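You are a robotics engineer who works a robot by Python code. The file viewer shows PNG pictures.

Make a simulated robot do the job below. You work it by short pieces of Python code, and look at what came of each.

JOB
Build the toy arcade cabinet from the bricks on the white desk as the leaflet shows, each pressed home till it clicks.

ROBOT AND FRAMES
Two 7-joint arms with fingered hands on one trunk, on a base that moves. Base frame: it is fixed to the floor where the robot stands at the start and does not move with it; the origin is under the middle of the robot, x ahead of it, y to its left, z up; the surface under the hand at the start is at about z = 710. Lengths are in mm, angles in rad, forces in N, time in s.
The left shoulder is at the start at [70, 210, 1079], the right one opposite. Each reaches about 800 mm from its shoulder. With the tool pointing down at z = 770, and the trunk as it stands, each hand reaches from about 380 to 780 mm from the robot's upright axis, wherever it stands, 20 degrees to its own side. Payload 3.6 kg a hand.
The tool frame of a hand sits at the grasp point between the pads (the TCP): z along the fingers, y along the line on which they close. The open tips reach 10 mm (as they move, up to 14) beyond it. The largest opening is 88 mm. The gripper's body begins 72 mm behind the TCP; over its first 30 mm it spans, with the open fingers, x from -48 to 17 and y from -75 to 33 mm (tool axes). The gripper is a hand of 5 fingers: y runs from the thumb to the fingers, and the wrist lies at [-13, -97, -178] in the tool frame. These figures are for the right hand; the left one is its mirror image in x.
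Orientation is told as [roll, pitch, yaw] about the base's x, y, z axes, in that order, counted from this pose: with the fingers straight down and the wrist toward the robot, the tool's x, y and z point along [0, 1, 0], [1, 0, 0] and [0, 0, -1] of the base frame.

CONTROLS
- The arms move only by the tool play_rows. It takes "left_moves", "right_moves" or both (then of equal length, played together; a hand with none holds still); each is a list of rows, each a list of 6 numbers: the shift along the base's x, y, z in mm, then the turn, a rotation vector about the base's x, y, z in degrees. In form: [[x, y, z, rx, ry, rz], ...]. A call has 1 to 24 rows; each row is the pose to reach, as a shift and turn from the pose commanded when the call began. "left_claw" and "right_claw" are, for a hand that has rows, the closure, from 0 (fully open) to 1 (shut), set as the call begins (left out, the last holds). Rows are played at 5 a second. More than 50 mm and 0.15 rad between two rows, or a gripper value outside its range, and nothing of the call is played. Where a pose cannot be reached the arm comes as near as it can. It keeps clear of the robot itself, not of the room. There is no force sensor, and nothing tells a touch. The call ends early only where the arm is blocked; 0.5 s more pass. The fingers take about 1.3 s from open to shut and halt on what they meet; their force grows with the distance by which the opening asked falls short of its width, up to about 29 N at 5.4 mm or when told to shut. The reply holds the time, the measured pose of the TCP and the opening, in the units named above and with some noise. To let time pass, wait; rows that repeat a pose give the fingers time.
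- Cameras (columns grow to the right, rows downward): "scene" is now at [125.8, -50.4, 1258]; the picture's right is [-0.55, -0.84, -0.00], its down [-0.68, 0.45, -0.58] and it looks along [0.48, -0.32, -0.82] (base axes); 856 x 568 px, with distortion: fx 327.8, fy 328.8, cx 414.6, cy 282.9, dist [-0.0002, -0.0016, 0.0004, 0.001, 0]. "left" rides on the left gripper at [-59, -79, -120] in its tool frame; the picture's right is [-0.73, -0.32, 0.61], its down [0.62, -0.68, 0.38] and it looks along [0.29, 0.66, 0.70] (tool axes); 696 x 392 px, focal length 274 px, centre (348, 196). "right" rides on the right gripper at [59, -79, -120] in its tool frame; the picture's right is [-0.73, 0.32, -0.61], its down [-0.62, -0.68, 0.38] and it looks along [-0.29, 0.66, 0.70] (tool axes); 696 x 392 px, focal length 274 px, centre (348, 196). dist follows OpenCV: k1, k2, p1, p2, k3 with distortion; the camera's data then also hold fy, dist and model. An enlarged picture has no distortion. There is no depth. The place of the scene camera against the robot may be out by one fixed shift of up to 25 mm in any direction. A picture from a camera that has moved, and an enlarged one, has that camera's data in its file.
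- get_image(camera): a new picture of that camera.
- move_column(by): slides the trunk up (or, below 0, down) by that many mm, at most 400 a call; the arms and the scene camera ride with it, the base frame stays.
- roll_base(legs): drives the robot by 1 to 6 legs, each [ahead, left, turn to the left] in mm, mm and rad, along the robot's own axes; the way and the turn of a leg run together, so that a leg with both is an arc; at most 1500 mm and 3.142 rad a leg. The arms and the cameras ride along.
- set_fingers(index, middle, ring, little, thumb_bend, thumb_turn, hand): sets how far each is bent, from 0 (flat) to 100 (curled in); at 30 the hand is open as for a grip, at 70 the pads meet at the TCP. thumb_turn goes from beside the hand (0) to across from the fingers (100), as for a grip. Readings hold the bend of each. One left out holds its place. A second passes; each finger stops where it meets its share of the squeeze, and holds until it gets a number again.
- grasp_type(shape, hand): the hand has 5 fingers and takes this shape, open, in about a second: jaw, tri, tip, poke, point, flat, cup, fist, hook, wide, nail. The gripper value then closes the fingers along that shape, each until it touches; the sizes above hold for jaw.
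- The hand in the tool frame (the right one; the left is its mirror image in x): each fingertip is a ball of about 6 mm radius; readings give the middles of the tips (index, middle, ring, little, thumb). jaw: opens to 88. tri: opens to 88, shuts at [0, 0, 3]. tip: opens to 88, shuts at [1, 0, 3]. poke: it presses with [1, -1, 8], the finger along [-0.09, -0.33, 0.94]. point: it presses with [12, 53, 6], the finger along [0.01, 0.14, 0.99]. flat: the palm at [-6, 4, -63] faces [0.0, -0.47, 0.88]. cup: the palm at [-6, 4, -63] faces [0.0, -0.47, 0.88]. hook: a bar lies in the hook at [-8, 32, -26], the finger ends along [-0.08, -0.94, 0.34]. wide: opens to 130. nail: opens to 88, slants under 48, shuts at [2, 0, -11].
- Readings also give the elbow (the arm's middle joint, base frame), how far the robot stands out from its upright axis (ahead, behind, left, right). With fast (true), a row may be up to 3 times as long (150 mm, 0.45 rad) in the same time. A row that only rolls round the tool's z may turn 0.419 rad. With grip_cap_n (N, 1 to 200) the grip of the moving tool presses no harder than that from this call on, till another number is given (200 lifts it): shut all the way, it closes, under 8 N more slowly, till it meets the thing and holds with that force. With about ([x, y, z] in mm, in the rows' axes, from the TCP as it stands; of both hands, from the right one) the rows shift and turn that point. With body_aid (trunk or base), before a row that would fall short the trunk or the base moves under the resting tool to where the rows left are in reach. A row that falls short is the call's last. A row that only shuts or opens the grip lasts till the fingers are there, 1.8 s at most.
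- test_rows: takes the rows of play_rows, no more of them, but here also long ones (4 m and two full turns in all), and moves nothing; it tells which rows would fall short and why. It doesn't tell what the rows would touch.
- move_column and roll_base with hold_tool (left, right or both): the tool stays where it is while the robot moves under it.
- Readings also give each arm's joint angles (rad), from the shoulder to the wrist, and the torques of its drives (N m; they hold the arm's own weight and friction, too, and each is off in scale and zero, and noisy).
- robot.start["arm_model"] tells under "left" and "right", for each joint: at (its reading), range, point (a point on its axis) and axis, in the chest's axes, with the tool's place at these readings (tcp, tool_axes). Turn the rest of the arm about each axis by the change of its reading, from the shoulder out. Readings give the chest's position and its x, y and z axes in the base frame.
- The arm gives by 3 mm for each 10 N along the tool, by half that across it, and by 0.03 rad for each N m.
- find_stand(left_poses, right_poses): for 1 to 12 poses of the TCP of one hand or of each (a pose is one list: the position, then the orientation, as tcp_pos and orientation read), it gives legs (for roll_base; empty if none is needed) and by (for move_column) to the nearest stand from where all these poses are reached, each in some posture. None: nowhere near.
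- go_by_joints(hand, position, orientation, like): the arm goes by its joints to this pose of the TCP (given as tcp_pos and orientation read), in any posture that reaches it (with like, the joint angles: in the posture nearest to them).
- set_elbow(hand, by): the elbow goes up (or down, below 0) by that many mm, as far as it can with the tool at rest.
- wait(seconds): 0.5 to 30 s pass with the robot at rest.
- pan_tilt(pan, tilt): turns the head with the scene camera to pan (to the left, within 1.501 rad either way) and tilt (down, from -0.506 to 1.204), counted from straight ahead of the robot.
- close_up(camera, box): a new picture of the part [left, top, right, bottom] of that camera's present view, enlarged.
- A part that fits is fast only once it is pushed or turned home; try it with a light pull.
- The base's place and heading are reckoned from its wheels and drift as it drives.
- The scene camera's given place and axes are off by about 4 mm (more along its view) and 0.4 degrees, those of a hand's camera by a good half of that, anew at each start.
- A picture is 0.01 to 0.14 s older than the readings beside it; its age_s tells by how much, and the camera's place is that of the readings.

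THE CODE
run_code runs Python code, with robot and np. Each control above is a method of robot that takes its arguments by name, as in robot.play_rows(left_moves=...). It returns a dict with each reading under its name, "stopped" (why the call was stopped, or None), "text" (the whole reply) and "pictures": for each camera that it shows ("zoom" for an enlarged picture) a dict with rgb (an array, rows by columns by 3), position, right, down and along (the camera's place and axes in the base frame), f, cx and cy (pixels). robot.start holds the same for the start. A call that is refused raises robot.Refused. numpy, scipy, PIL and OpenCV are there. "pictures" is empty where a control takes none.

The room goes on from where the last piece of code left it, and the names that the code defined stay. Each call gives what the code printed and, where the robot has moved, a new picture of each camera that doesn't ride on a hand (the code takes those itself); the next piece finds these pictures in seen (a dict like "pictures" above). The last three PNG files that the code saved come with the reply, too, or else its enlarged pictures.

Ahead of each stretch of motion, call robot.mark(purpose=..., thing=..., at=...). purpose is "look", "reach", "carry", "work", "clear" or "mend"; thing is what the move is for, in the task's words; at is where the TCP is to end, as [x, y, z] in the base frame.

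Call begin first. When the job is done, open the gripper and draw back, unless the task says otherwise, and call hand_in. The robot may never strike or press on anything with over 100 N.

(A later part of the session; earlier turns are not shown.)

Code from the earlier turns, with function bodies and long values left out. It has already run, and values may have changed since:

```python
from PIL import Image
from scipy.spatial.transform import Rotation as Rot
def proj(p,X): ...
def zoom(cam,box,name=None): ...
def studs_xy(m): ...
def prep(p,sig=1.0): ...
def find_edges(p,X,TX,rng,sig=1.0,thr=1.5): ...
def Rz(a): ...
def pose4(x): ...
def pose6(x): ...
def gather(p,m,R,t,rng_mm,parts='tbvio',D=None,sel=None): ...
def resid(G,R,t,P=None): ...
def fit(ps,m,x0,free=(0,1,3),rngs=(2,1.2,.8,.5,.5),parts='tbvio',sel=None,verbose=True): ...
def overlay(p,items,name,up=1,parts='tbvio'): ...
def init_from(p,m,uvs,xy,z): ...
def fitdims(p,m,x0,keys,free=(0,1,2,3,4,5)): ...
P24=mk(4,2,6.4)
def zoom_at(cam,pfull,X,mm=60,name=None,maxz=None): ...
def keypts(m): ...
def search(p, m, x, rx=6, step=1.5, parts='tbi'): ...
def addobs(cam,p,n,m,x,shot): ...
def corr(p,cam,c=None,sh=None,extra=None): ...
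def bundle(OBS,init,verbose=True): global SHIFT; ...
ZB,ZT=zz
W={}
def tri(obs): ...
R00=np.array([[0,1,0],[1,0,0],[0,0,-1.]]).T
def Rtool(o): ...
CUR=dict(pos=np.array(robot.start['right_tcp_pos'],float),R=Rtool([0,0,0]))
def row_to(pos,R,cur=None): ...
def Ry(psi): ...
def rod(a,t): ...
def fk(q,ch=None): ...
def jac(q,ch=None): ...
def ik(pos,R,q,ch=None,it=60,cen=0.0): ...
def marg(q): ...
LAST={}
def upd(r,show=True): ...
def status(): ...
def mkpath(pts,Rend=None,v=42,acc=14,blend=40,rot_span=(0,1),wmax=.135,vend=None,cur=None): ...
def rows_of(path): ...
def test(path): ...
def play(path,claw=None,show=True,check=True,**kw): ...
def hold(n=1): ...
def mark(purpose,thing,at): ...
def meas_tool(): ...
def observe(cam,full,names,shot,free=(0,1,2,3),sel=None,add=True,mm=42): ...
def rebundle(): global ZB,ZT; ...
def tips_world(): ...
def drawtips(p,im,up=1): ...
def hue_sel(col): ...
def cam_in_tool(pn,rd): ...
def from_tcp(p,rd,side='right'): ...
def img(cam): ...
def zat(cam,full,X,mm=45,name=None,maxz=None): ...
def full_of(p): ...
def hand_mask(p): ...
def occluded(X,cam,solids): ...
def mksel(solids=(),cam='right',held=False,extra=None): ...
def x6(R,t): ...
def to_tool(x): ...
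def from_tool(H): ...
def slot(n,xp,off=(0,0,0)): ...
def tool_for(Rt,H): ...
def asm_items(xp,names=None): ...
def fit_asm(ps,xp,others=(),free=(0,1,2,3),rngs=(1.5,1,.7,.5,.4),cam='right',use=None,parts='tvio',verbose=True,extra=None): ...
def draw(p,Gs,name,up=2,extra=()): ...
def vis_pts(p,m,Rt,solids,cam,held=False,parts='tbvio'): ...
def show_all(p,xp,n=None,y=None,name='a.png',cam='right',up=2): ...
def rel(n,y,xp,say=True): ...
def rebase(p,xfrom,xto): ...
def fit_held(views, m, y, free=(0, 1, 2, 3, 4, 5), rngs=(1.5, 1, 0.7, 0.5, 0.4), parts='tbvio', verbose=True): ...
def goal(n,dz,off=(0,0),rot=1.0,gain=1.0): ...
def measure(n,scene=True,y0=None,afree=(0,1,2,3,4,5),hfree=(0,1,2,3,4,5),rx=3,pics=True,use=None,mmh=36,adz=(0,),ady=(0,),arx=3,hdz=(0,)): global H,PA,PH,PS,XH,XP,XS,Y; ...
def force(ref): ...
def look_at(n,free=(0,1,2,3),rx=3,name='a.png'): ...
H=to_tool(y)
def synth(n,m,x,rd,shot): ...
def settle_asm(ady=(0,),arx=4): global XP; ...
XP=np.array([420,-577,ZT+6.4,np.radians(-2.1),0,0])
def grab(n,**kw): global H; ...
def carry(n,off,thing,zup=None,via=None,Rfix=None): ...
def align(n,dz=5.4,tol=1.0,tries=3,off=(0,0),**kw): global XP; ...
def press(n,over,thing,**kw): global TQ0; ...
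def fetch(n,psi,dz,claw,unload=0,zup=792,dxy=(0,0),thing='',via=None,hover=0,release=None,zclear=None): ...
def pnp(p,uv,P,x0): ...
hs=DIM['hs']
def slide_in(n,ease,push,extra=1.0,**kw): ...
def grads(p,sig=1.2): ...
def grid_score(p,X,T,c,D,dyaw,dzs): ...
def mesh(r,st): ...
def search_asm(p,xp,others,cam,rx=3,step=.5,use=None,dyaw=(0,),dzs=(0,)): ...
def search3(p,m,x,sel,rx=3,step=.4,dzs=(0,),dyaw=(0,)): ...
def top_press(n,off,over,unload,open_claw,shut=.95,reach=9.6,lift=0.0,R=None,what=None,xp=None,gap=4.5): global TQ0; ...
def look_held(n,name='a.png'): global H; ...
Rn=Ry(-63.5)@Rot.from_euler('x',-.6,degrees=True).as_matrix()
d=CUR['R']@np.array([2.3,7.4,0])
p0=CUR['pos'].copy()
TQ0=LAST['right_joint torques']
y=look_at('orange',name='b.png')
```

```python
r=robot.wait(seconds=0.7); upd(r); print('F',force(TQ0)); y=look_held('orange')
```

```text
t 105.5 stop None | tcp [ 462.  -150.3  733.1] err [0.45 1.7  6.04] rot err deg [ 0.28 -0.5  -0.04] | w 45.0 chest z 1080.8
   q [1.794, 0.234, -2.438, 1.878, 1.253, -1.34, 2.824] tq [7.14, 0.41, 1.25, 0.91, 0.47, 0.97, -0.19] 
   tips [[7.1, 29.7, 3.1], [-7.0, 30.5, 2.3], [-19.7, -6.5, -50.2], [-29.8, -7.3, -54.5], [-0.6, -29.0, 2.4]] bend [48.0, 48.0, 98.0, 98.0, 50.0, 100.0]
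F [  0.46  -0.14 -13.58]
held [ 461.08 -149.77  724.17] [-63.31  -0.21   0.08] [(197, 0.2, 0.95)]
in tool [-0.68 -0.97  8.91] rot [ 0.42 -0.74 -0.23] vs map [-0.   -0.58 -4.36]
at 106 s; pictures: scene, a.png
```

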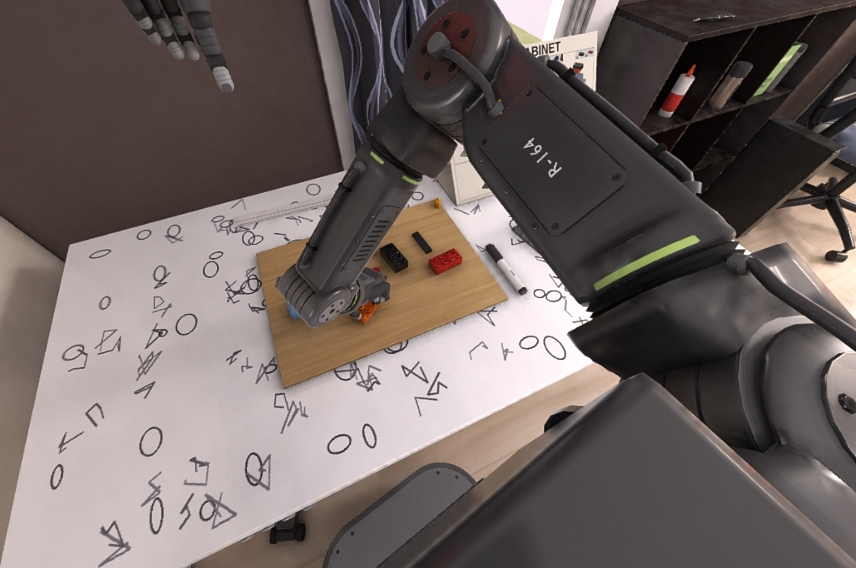

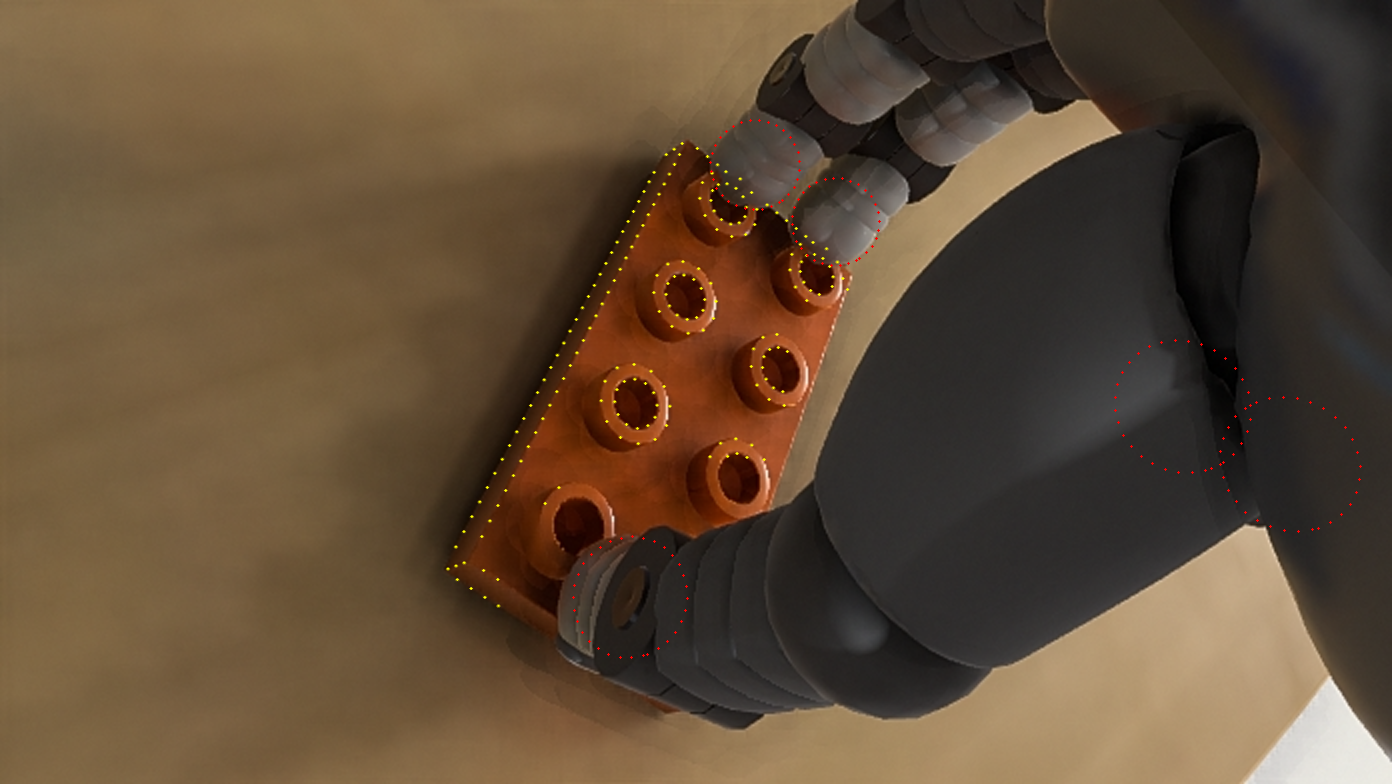

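```python
mark('mend','take the orange plate with the nail pinch',[461,-150,715])
p0=CUR['pos'].copy(); R=CUR['R']
play([(p0+[0,0,3],R),(p0+[0,0,8],R),(p0+[0,0,16],R)],claw=.15,show=False)
path=mkpath([p0+[0,0,26]],Ry(26.7),rot_span=(0,1)); print(len(path),test(path))
play(path)
r=robot.grasp_type(shape='nail',hand='right'); upd(r)
W['orange'][1]=np.array([461,-150,ZB+6.4,np.radians(-63.3),0,0]); y=look_at('orange',rx=6)
```

```text
12 every row is in reach
t 109.7 stop None | tcp [ 461.5 -152.2  754.1] err [-0.05 -0.2   1.04] rot err deg [ 0.15 -0.18 -0.  ] | w 75.5 chest z 1078.0
   q [1.765, 0.855, -2.339, 2.135, 0.52, -0.679, 1.403] tq [10.57, -0.69, 4.39, 0.8, -0.23, 0.28, -0.01] 
   tips [[7.1, 43.2, 3.7], [-6.9, 44.4, 2.7], [-20.7, -6.1, -46.4], [-30.9, -7.0, -51.7], [-0.3, -44.1, 3.0]] bend [36.0, 36.0, 95.0, 96.0, 36.0, 98.0]
t 110.6 stop None | tcp [ 461.5 -152.4  754. ] err [-0.05 -0.4   0.94] rot err deg [ 0.1  -0.08 -0.11] | w 82.2 chest z 1078.0
   q [1.765, 0.855, -2.34, 2.135, 0.52, -0.679, 1.403] tq [10.03, -0.86, 4.55, 0.71, -0.3, 0.2, 0.04] 
   tips [[0.1, 49.3, 1.8], [-8.3, -3.1, -37.5], [-20.7, -6.1, -46.4], [-30.9, -7.0, -51.7], [0.0, -50.3, 0.7]] bend [31.0, 92.0, 95.0, 96.0, 30.0, 97.0]
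held [ 458.64 -147.63  725.25] [-63.43   0.     0.  ] [(278, 0.2, 0.87)]
in tool [ 5.52 -0.48 28.76] rot [ 0.11 -0.06  0.01] vs map [-2.36  2.37  1.68]
at 111 s; pictures: scene, a.png
```

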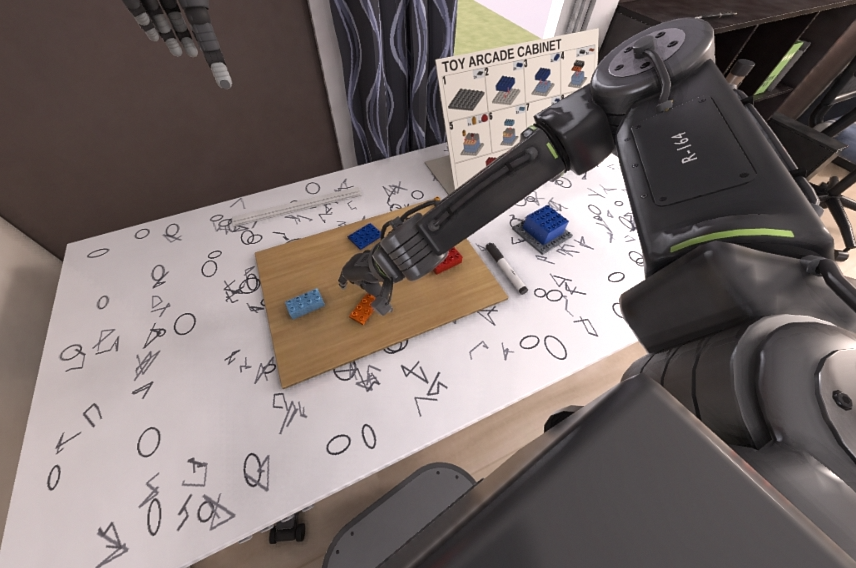

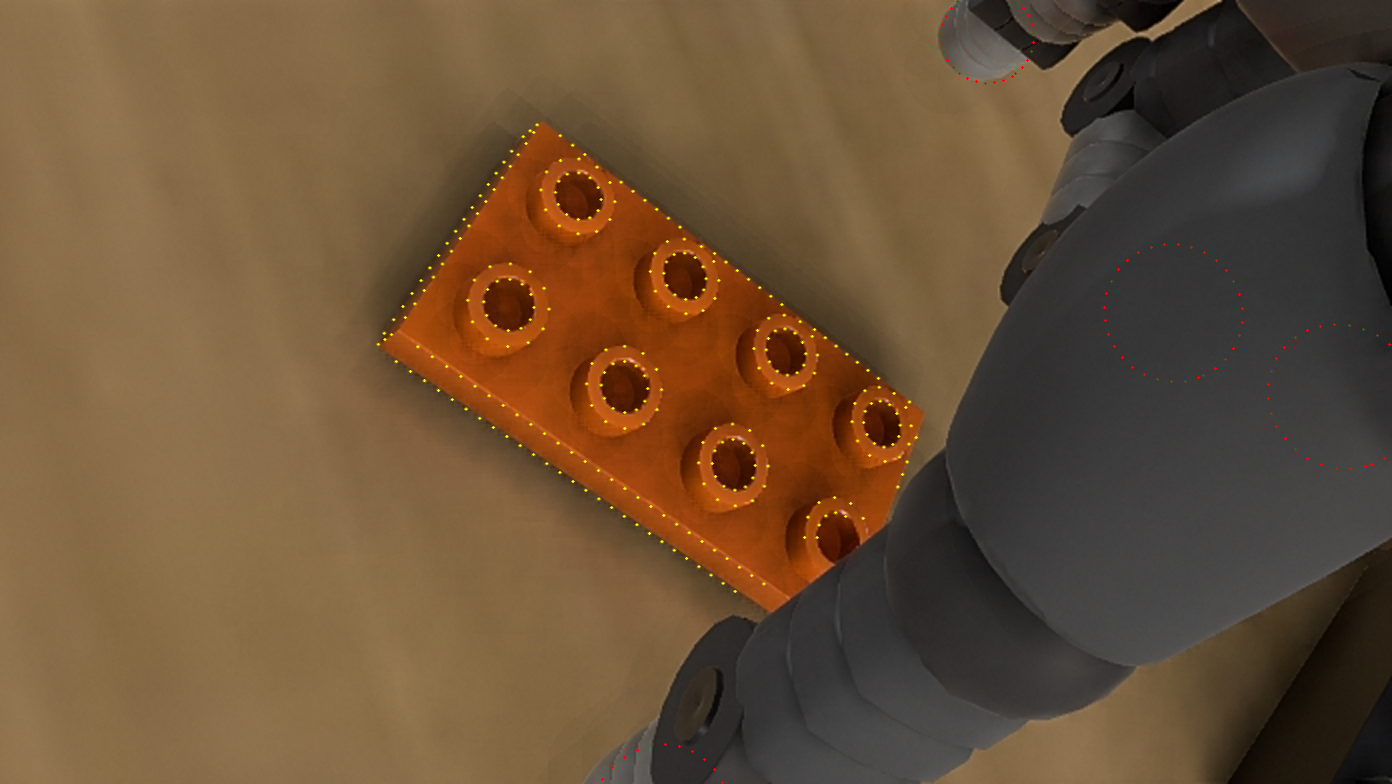

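```python
W['orange'][1]=y.copy()
d=CUR['R']@np.array([5.5-1.0,-.5,0]); p0=CUR['pos'].copy(); R=CUR['R']
play([(p0+d*s+[0,0,-12*s],R) for s in (.25,.5,.75,.92,1)],claw=.51)
y=look_at('orange')
Sc=img('scene'); u,v=proj(Sc,CUR['pos'])[0]; p=corr(zoom('scene',[u-36,v-24,u+36,v+24]),'scene'); Image.fromarray(drawtips(p,p['rgb'].copy())).save('b.png')
```

```text
t 112.3 stop None | tcp [ 457.2 -148.3  741.7] err [-1.88 -0.09  0.64] rot err deg [ 0.1  -0.08 -0.11] | w 42.6 chest z 1078.4
   q [1.623, 0.89, -2.208, 2.119, 0.517, -0.728, 1.325] tq [10.09, -0.05, 4.63, 1.47, -0.35, 0.25, 0.04] 
   tips [[0.4, 27.6, -11.4], [-8.5, -2.9, -38.3], [-21.1, -6.0, -45.7], [-29.6, -7.7, -50.6], [0.4, -27.7, -11.3]] bend [58.0, 93.0, 95.0, 96.0, 38.0, 100.0]
held [ 456.52 -147.28  724.83] [-63.36   0.     0.  ] [(190, 0.18, 0.89)]
in tool [ 1.2  -0.19 16.87] rot [ 0.11 -0.06 -0.06] vs map [-2.12  0.34 -0.42]
at 112 s; pictures: scene, a.png, b.png
```

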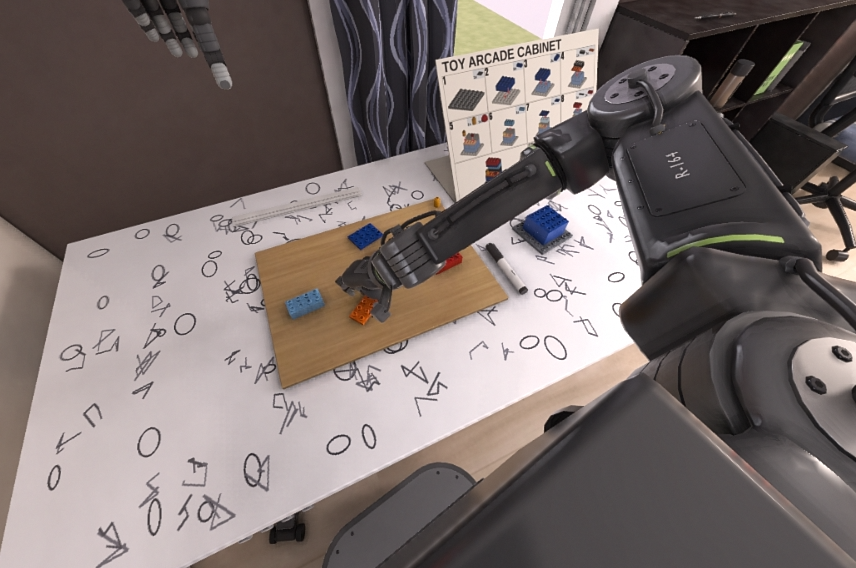

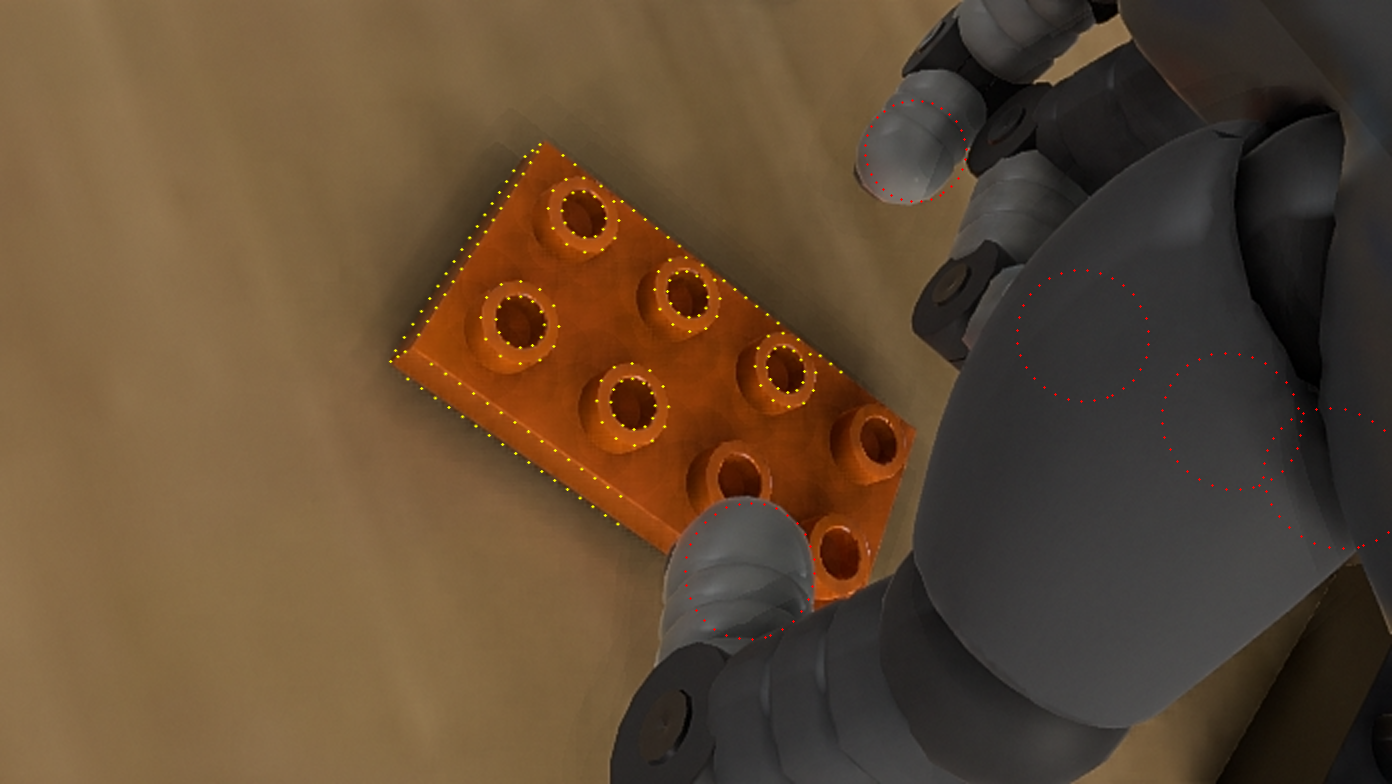

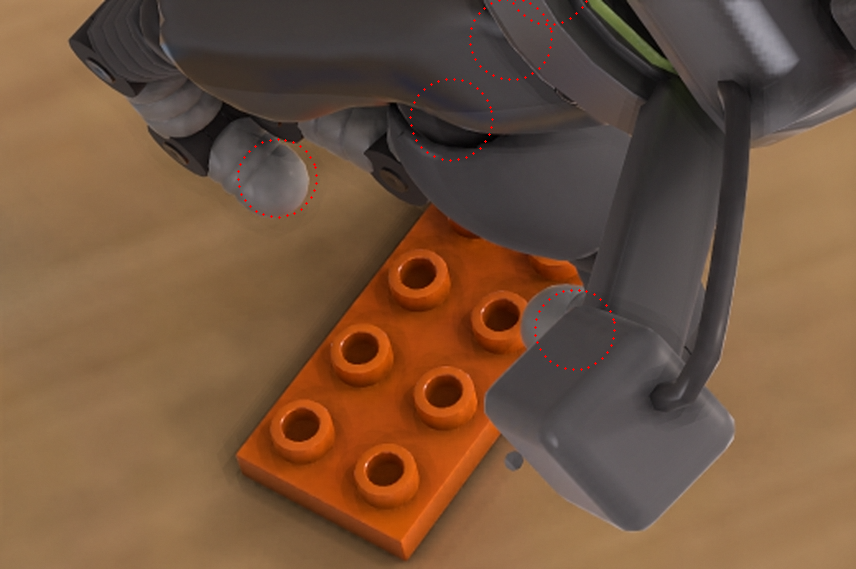

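```python
TQ0=LAST['right_joint torques']
d=CUR['R']@np.array([.6,-.2,0]); p0=CUR['pos'].copy(); R=CUR['R']
play([(p0+d+[0,0,-s],R) for s in (6,14,21,26,28.8)]); print('F',force(TQ0))
y=look_at('orange')
Sc=img('scene'); u,v=proj(Sc,CUR['pos']+[0,0,10])[0]; p=corr(zoom('scene',[u-30,v-20,u+30,v+20]),'scene'); Image.fromarray(p['rgb']).save('b.png')
```

```text
t 113.7 stop None | tcp [ 456.7 -148.2  714.5] err [-1.93 -0.44  2.24] rot err deg [ 0.21 -0.15 -0.11] | w 43.6 chest z 1078.5
   q [1.529, 0.874, -2.187, 2.07, 0.431, -0.716, 1.36] tq [8.27, -0.46, 3.68, 1.24, -0.12, 0.33, -0.02] 
   tips [[-0.1, 27.8, -10.6], [-8.5, -2.9, -38.3], [-21.1, -6.0, -45.7], [-29.6, -7.7, -50.6], [0.1, -27.4, -11.5]] bend [57.0, 93.0, 95.0, 96.0, 38.0, 100.0]
F [ 0.82  1.44 -5.07]
held [ 458.36 -147.67  724.05] [-63.34   0.     0.  ] [(169, 0.22, 0.89)]
in tool [-0.25  1.76 -9.54] rot [ 0.23 -0.11 -0.08] vs map [-0.28 -0.05 -1.2 ]
at 114 s; pictures: scene, a.png, b.png
```

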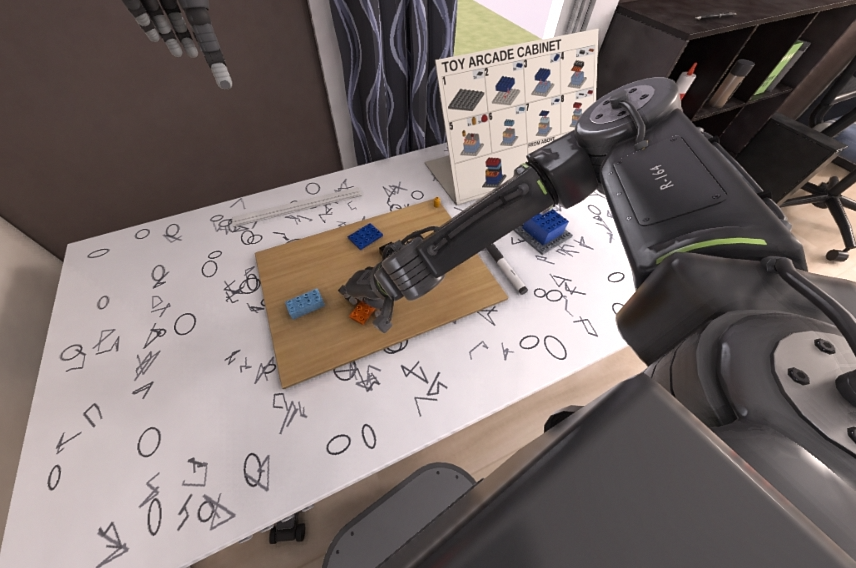

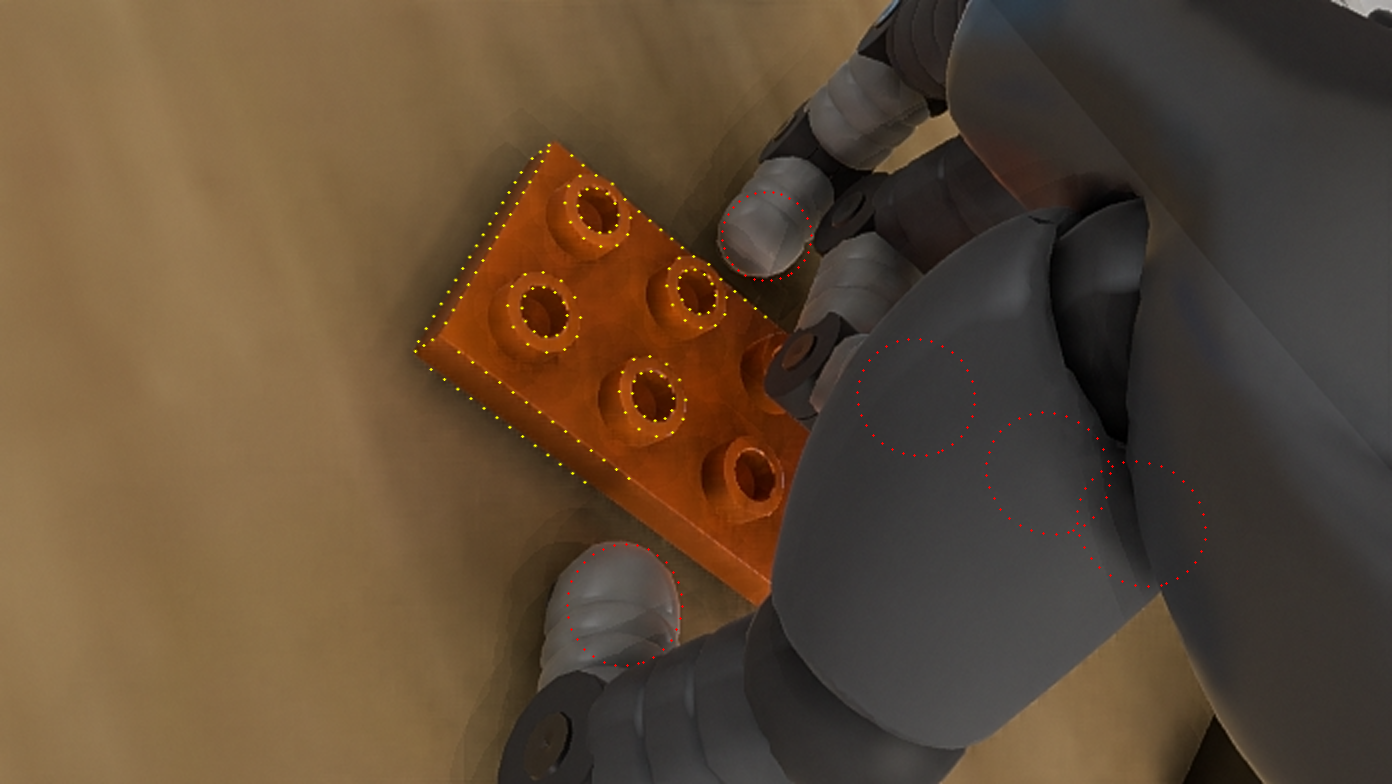

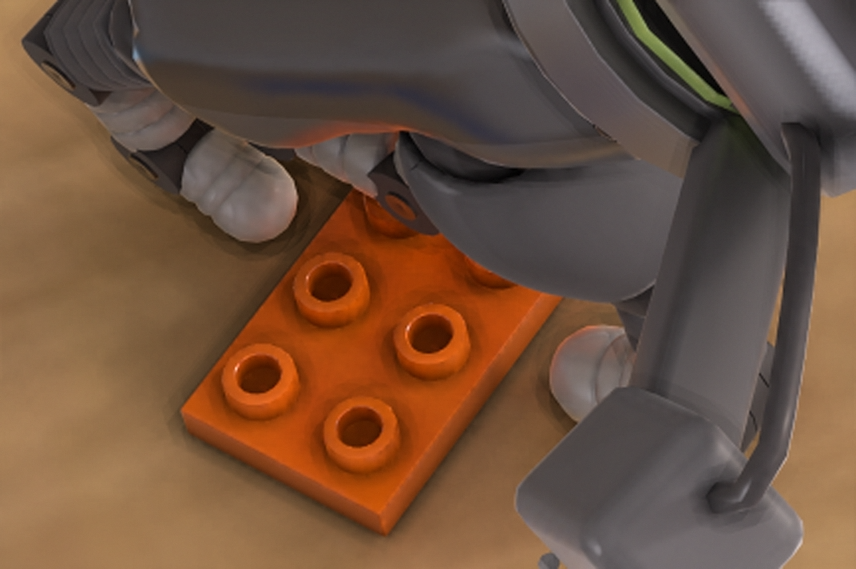

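```python
grab('orange',grip_cap_n=5); print('F',force(TQ0))
Sc=img('scene'); u,v=proj(Sc,CUR['pos']+[0,0,10])[0]; p=corr(zoom('scene',[u-30,v-20,u+30,v+20]),'scene'); Image.fromarray(p['rgb']).save('b.png')
```

```text
t 114.6 stop None | tcp [ 457.1 -148.   714. ] err [-1.53 -0.24  1.74] rot err deg [ 0.21 -0.15 -0.11] | w 31.1 chest z 1078.4
   q [1.529, 0.873, -2.187, 2.068, 0.429, -0.714, 1.36] tq [8.75, 0.56, 3.07, 1.31, -0.02, 0.07, -0.01] 
   tips [[0.2, 19.8, -11.4], [-8.5, -2.9, -38.3], [-21.1, -6.0, -45.7], [-29.6, -7.7, -50.6], [1.7, -23.0, -12.5]] bend [69.0, 93.0, 95.0, 96.0, 43.0, 100.0]
held [ 456.51 -148.61  723.8 ] [-62.61   0.15  -0.46] [(160, 0.17, 0.94)]
in tool [-0.26 -0.76 -9.8 ] rot [-0.24 -0.19 -0.8 ] vs map [-2.13 -0.98 -1.45]
F [-1.49 -1.71 -2.15]
at 115 s; pictures: scene, c.png, b.png
```

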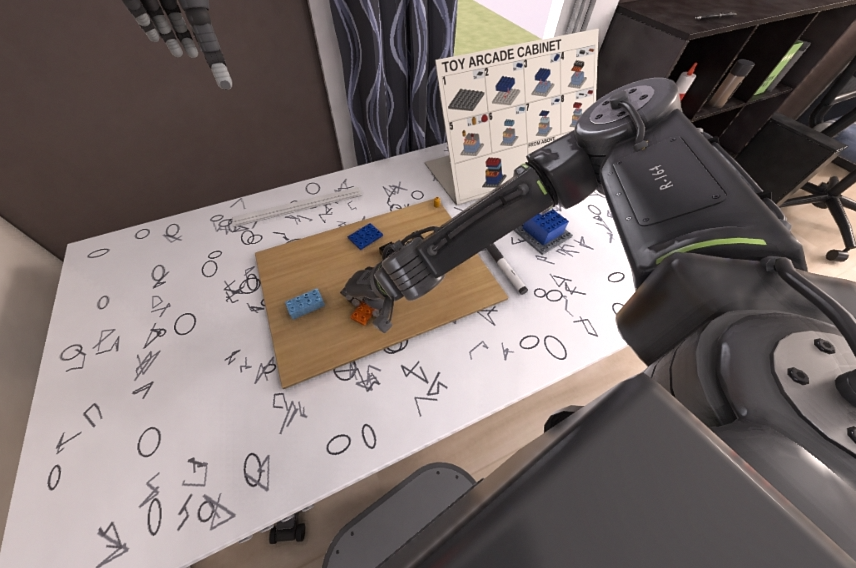

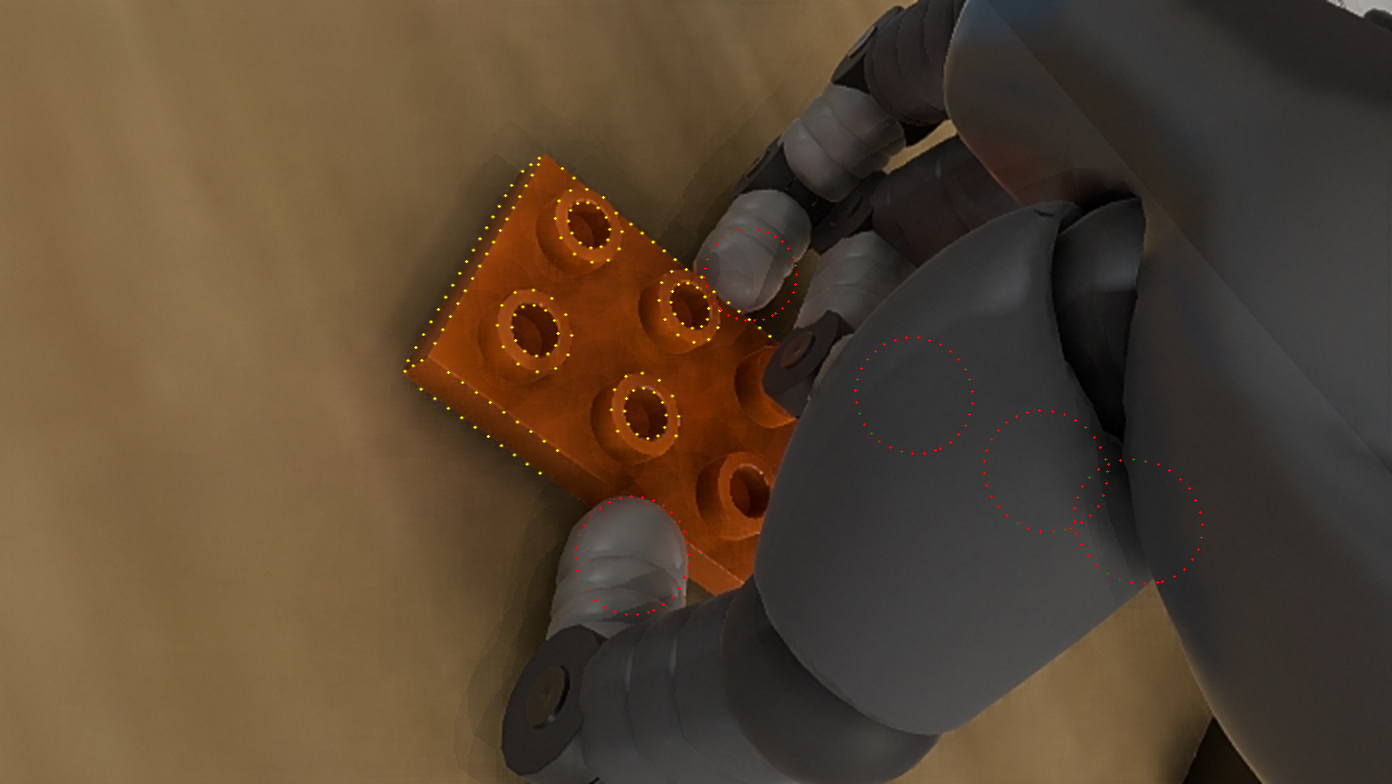

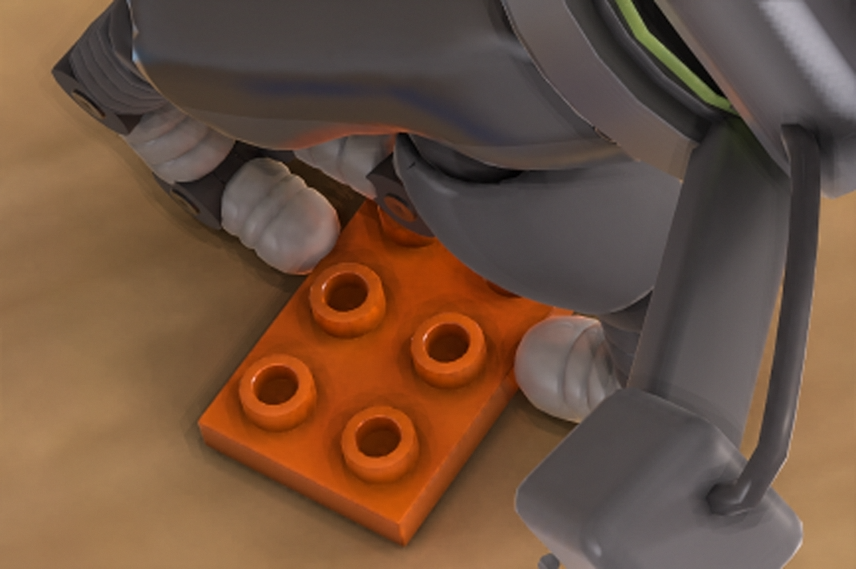

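```python
mark('carry','orange 2x4 plate',slot('orange',XP)[1]+[0,0,-4])
p0=CUR['pos'].copy(); R=CUR['R']
play([(p0+[0,0,s],R) for s in (1,8,16)])
y=look_held('orange')
Sc=img('scene'); u,v=proj(Sc,CUR['pos']+[0,0,5])[0]; p=corr(zoom('scene',[u-30,v-20,u+30,v+20]),'scene'); Image.fromarray(p['rgb']).save('b.png')
```

```text
t 115.8 stop None | tcp [ 459.1 -148.3  728.2] err [ 0.47 -0.54 -0.06] rot err deg [ 0.1  -0.08 -0.11] | w 26.3 chest z 1078.4
   q [1.573, 0.887, -2.187, 2.094, 0.482, -0.724, 1.33] tq [10.52, 0.51, 4.63, 1.32, -0.29, 0.34, -0.01] 
   tips [[2.1, 19.0, -10.1], [-8.3, -2.1, -46.9], [-21.6, -6.9, -52.9], [-29.4, -7.0, -56.6], [2.7, -20.8, -10.6]] bend [69.0, 99.0, 99.0, 100.0, 50.0, 100.0]
held [ 454.01 -148.07  738.34] [-62.06  -0.33  -2.2 ] [(118, 0.32, 0.81)]
in tool [  2.5   -4.43 -10.15] rot [-1.69 -1.36 -1.36] vs map [-4.52  0.83  0.35]
at 116 s; pictures: scene, a.png, b.png
```

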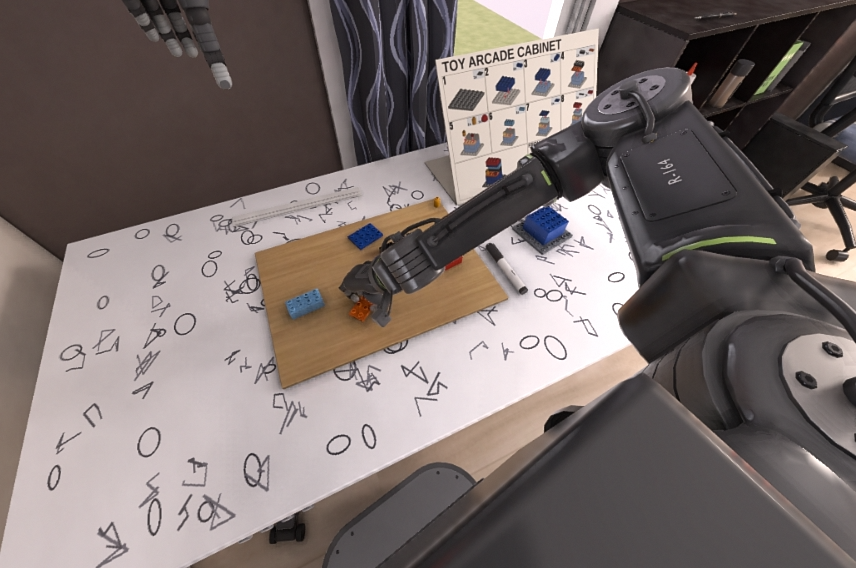

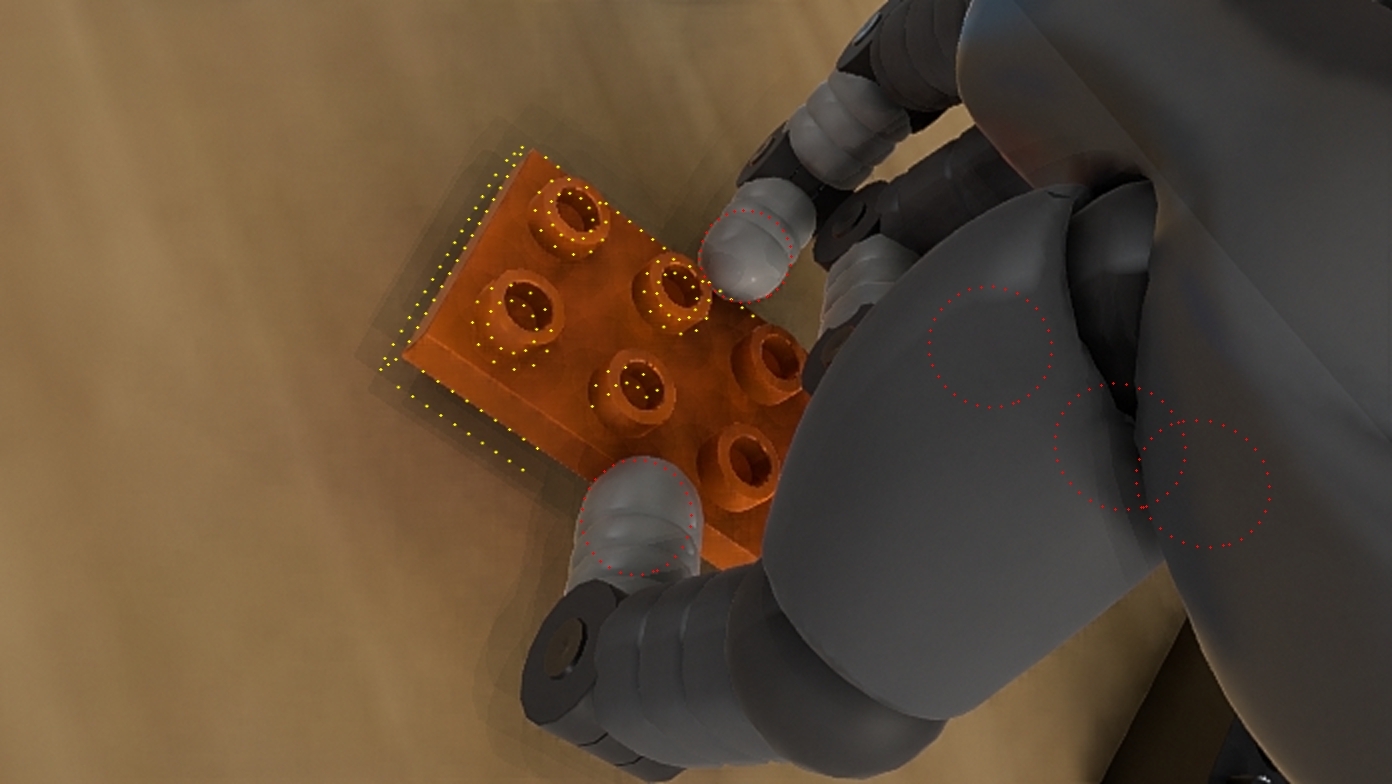

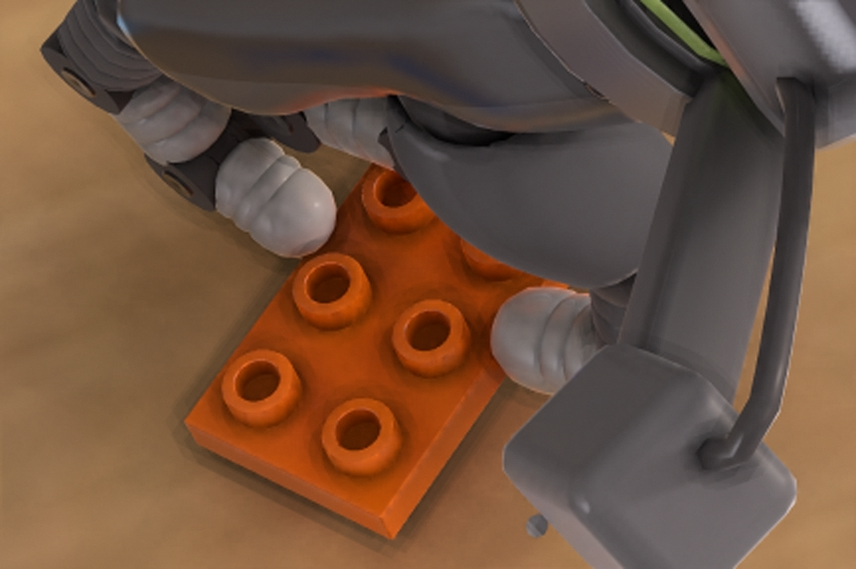

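```python
Rc=img('right'); y0=x6(meas_tool()[1]@H[0],meas_tool()[0]+meas_tool()[1]@np.array([-.26,-.76,-9.8]))
p=zat('right',Rc,y0[:3]-[0,0,6.4*.4],48)
Ry_=pose6(y0)[0]; print(meas_tool()[1].T@Ry_)
y=pnp(p,np.array([(578,208),(683,286),(780,356),(529,305),(645,384),(753,460),(532,150)])/2,[(-24,8,hs),(-8,8,hs),(8,8,hs),(-24,-8,hs),(-8,-8,hs),(8,-8,hs),(-31.8,15.8,0)],y0)
sel=mksel((),'right',True); Sc=img('scene'); ps=zat('scene',Sc,y[:3],40)
y=fit_held([(p,sel)],P24,y,rngs=(1,.7,.5,.4)); H=to_tool(y); print(H[1],np.degrees(Rot.from_matrix(H[0]@np.round(H[0]).T).as_rotvec()))
overlay(p,[(P24,y)],'a.png',2);
```

```text
[[-1.    0.02  0.02]
 [ 0.02  1.   -0.03]
 [-0.02 -0.03 -1.  ]]
pnp [ 458.25 -147.94  736.43] [-63.48  -6.73   3.19] 0.6985118055415143
held [ 458.74 -147.82  735.47] [-63.51  -6.1    2.17] [(150, 0.15, 0.92)]
[ 0.6  -0.09 -7.26] [ 4.78 -4.55  0.09]
at 116 s; pictures: a.png
```

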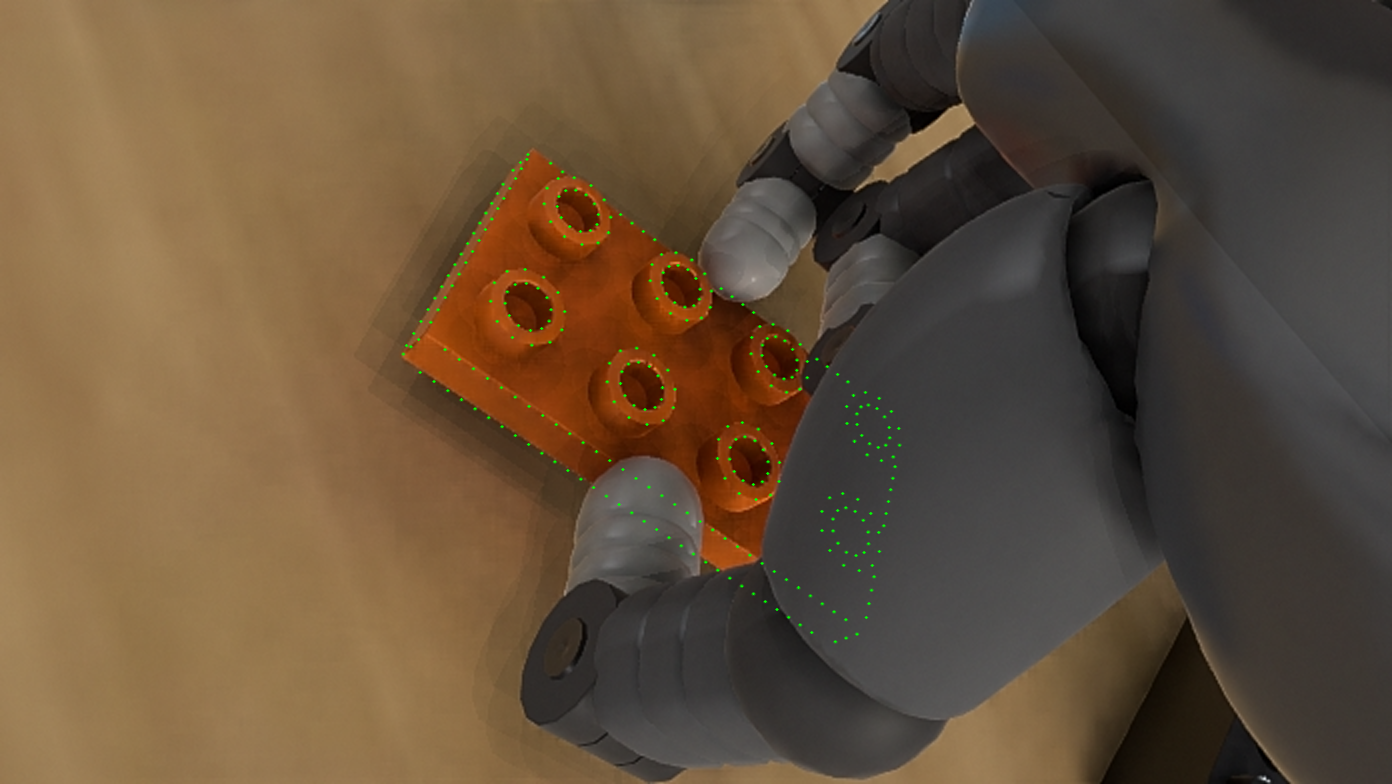

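```python
r=robot.wait(seconds=1.0); upd(r); y=look_held('orange')
```

```text
t 116.8 stop None | tcp [ 458.8 -148.7  728.2] err [ 0.17 -0.94 -0.06] rot err deg [ 0.1  -0.08 -0.11] | w 26.2 chest z 1078.4
   q [1.573, 0.887, -2.189, 2.094, 0.482, -0.723, 1.328] tq [9.93, 0.0, 4.6, 1.15, -0.31, 0.28, 0.03] 
   tips [[2.1, 19.0, -10.1], [-8.3, -1.6, -48.9], [-20.3, -5.0, -54.0], [-30.5, -5.1, -58.5], [2.7, -20.8, -10.6]] bend [69.0, 100.0, 100.0, 100.0, 50.0, 100.0]
held [ 458.43 -148.21  735.46] [-63.5   -6.05   2.13] [(153, 0.17, 0.92)]
in tool [ 0.61 -0.1  -7.26] rot [ 4.72 -4.52  0.08] vs map [-0.01  0.   -0.01]
at 117 s; pictures: scene, a.png
```

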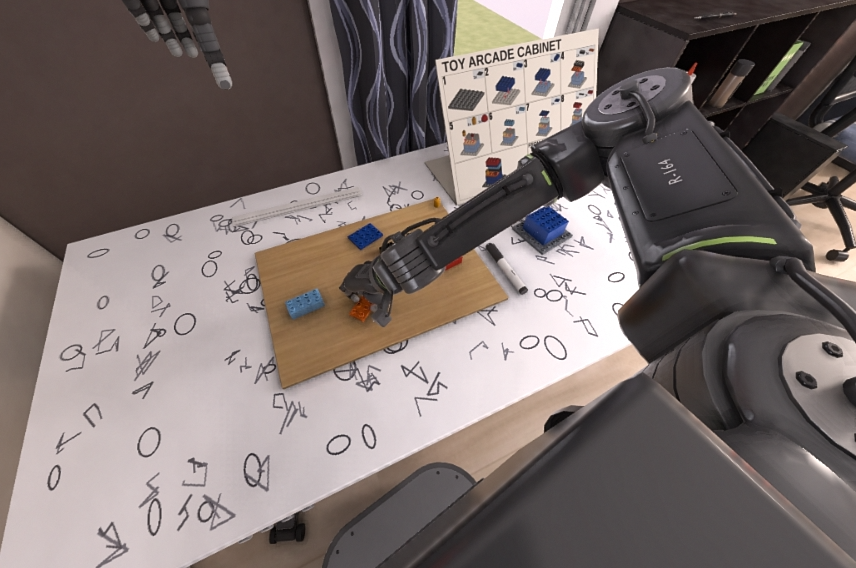

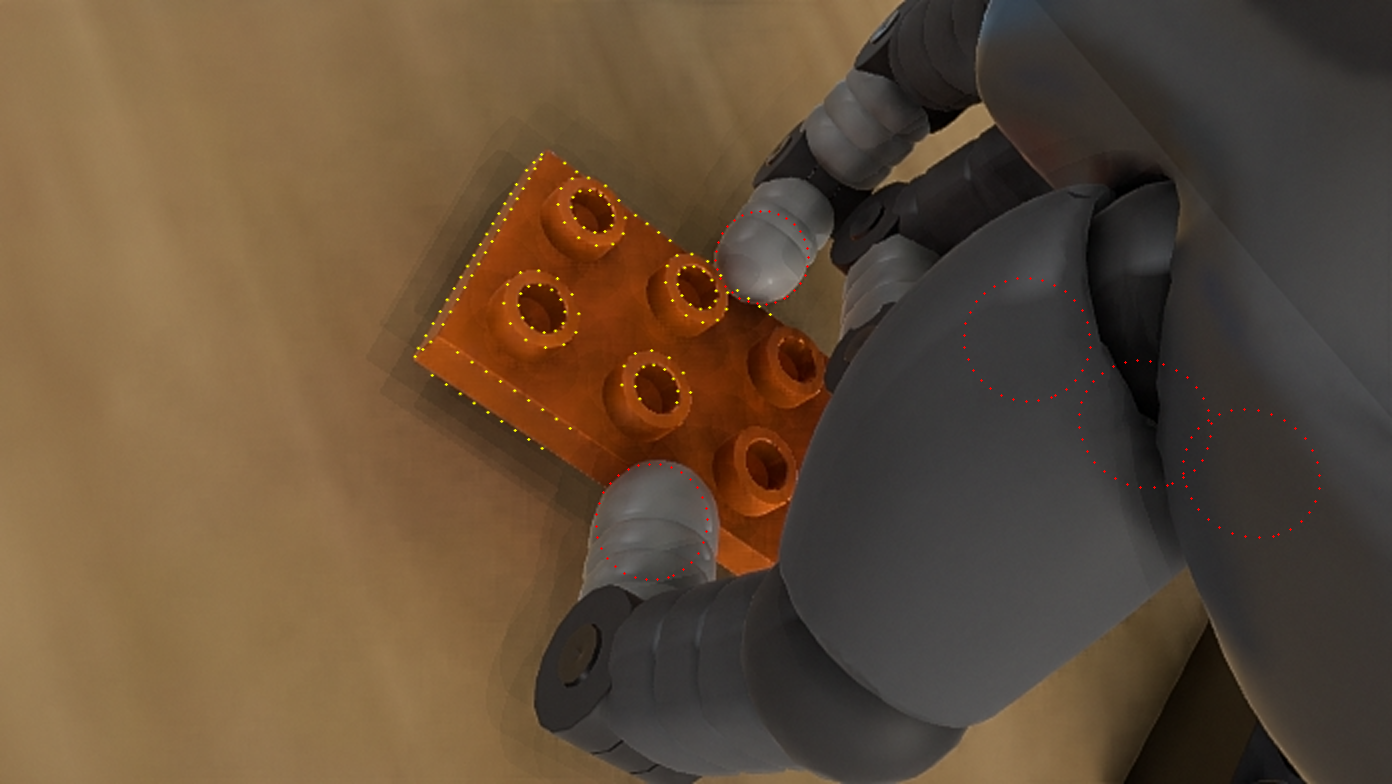

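```python
ps=settle_asm()
def carry(n,off,thing,zup=None,via=None,Rfix=None,v=46,acc=14):
    pos,R=tool_for(slot(n,XP,off),H)
    if Rfix is not None: R=Rfix; pos=slot(n,XP,off)[1]-R@H[1]
    print(pos,np.degrees(Rot.from_matrix(R@R00.T).as_euler('xyz')))
    zup=zup or pos[2]+28
    path=mkpath([[CUR['pos'][0],CUR['pos'][1],max(CUR['pos'][2]+30,zup-25)]]+(via or [])+[[pos[0],pos[1],zup],pos],R,rot_span=(.08,.8),vend=6,v=v,acc=acc); print(len(path))
    mark('carry',thing,pos-[off[0],off[1],off[2]]); play(path)
carry('orange',(0,0,9),'orange 2x4 plate',v=36,acc=9)
y,xh=measure('orange')
```

```text
asm [ 417.52 -578.99  715.43] yaw [0.16 0.   0.  ] n 1036 med 0.34 in 0.93
asm shift [ 3.29 -0.02] -0.2
[ 402.21 -579.07  761.98] [ 4.52 -4.72  0.05]
18
t 121.0 stop None | tcp [ 402.6 -579.4  761.8] err [ 0.39 -0.33 -0.18] rot err deg [ 0.06 -0.03  0.19] | w 0.1 chest z 1079.6
   q [1.74, 1.758, -2.182, 1.511, 2.072, -0.469, -0.595] tq [2.89, -2.11, 5.69, 0.5, 0.04, 0.6, 0.07] 
   tips [[3.7, 2.8, -9.8], [-7.2, -2.5, -39.6], [-20.9, -6.1, -47.0], [-31.6, -6.4, -51.5], [2.8, -8.6, -11.2]] bend [76.0, 93.0, 95.0, 96.0, 51.0, 100.0]
held [ 404.44 -576.94  768.62] [-91.21  -2.97   0.72] [(137, 0.84, 0.58)]
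asm [ 417.93 -578.2   715.21] yaw [-0.1   0.15  0.38] n 848 med 0.32 in 0.92
hand only: REL orange top [2.16 1.37 8.52] bottom [2.12 1.03 8.53] rot [-3.13  0.3  -1.13]
asm [ 417.31 -578.65  715.7 ] yaw [-0.04  0.15  0.38] n 774 med 0.44 in 0.89
held [ 404.36 -576.88  768.69] [-91.33  -2.85   0.6 ] [(133, 0.82, 0.61)]
both:      REL orange top [2.07 1.43 8.59] bottom [2.05 1.1  8.6 ] rot [-3.    0.18 -1.25]
in hand [ 3.04  2.33 -6.5 ] asm moved [ 0.41  0.79 -0.22] -0.25
at 121 s; pictures: scene, b.png, a.png
```

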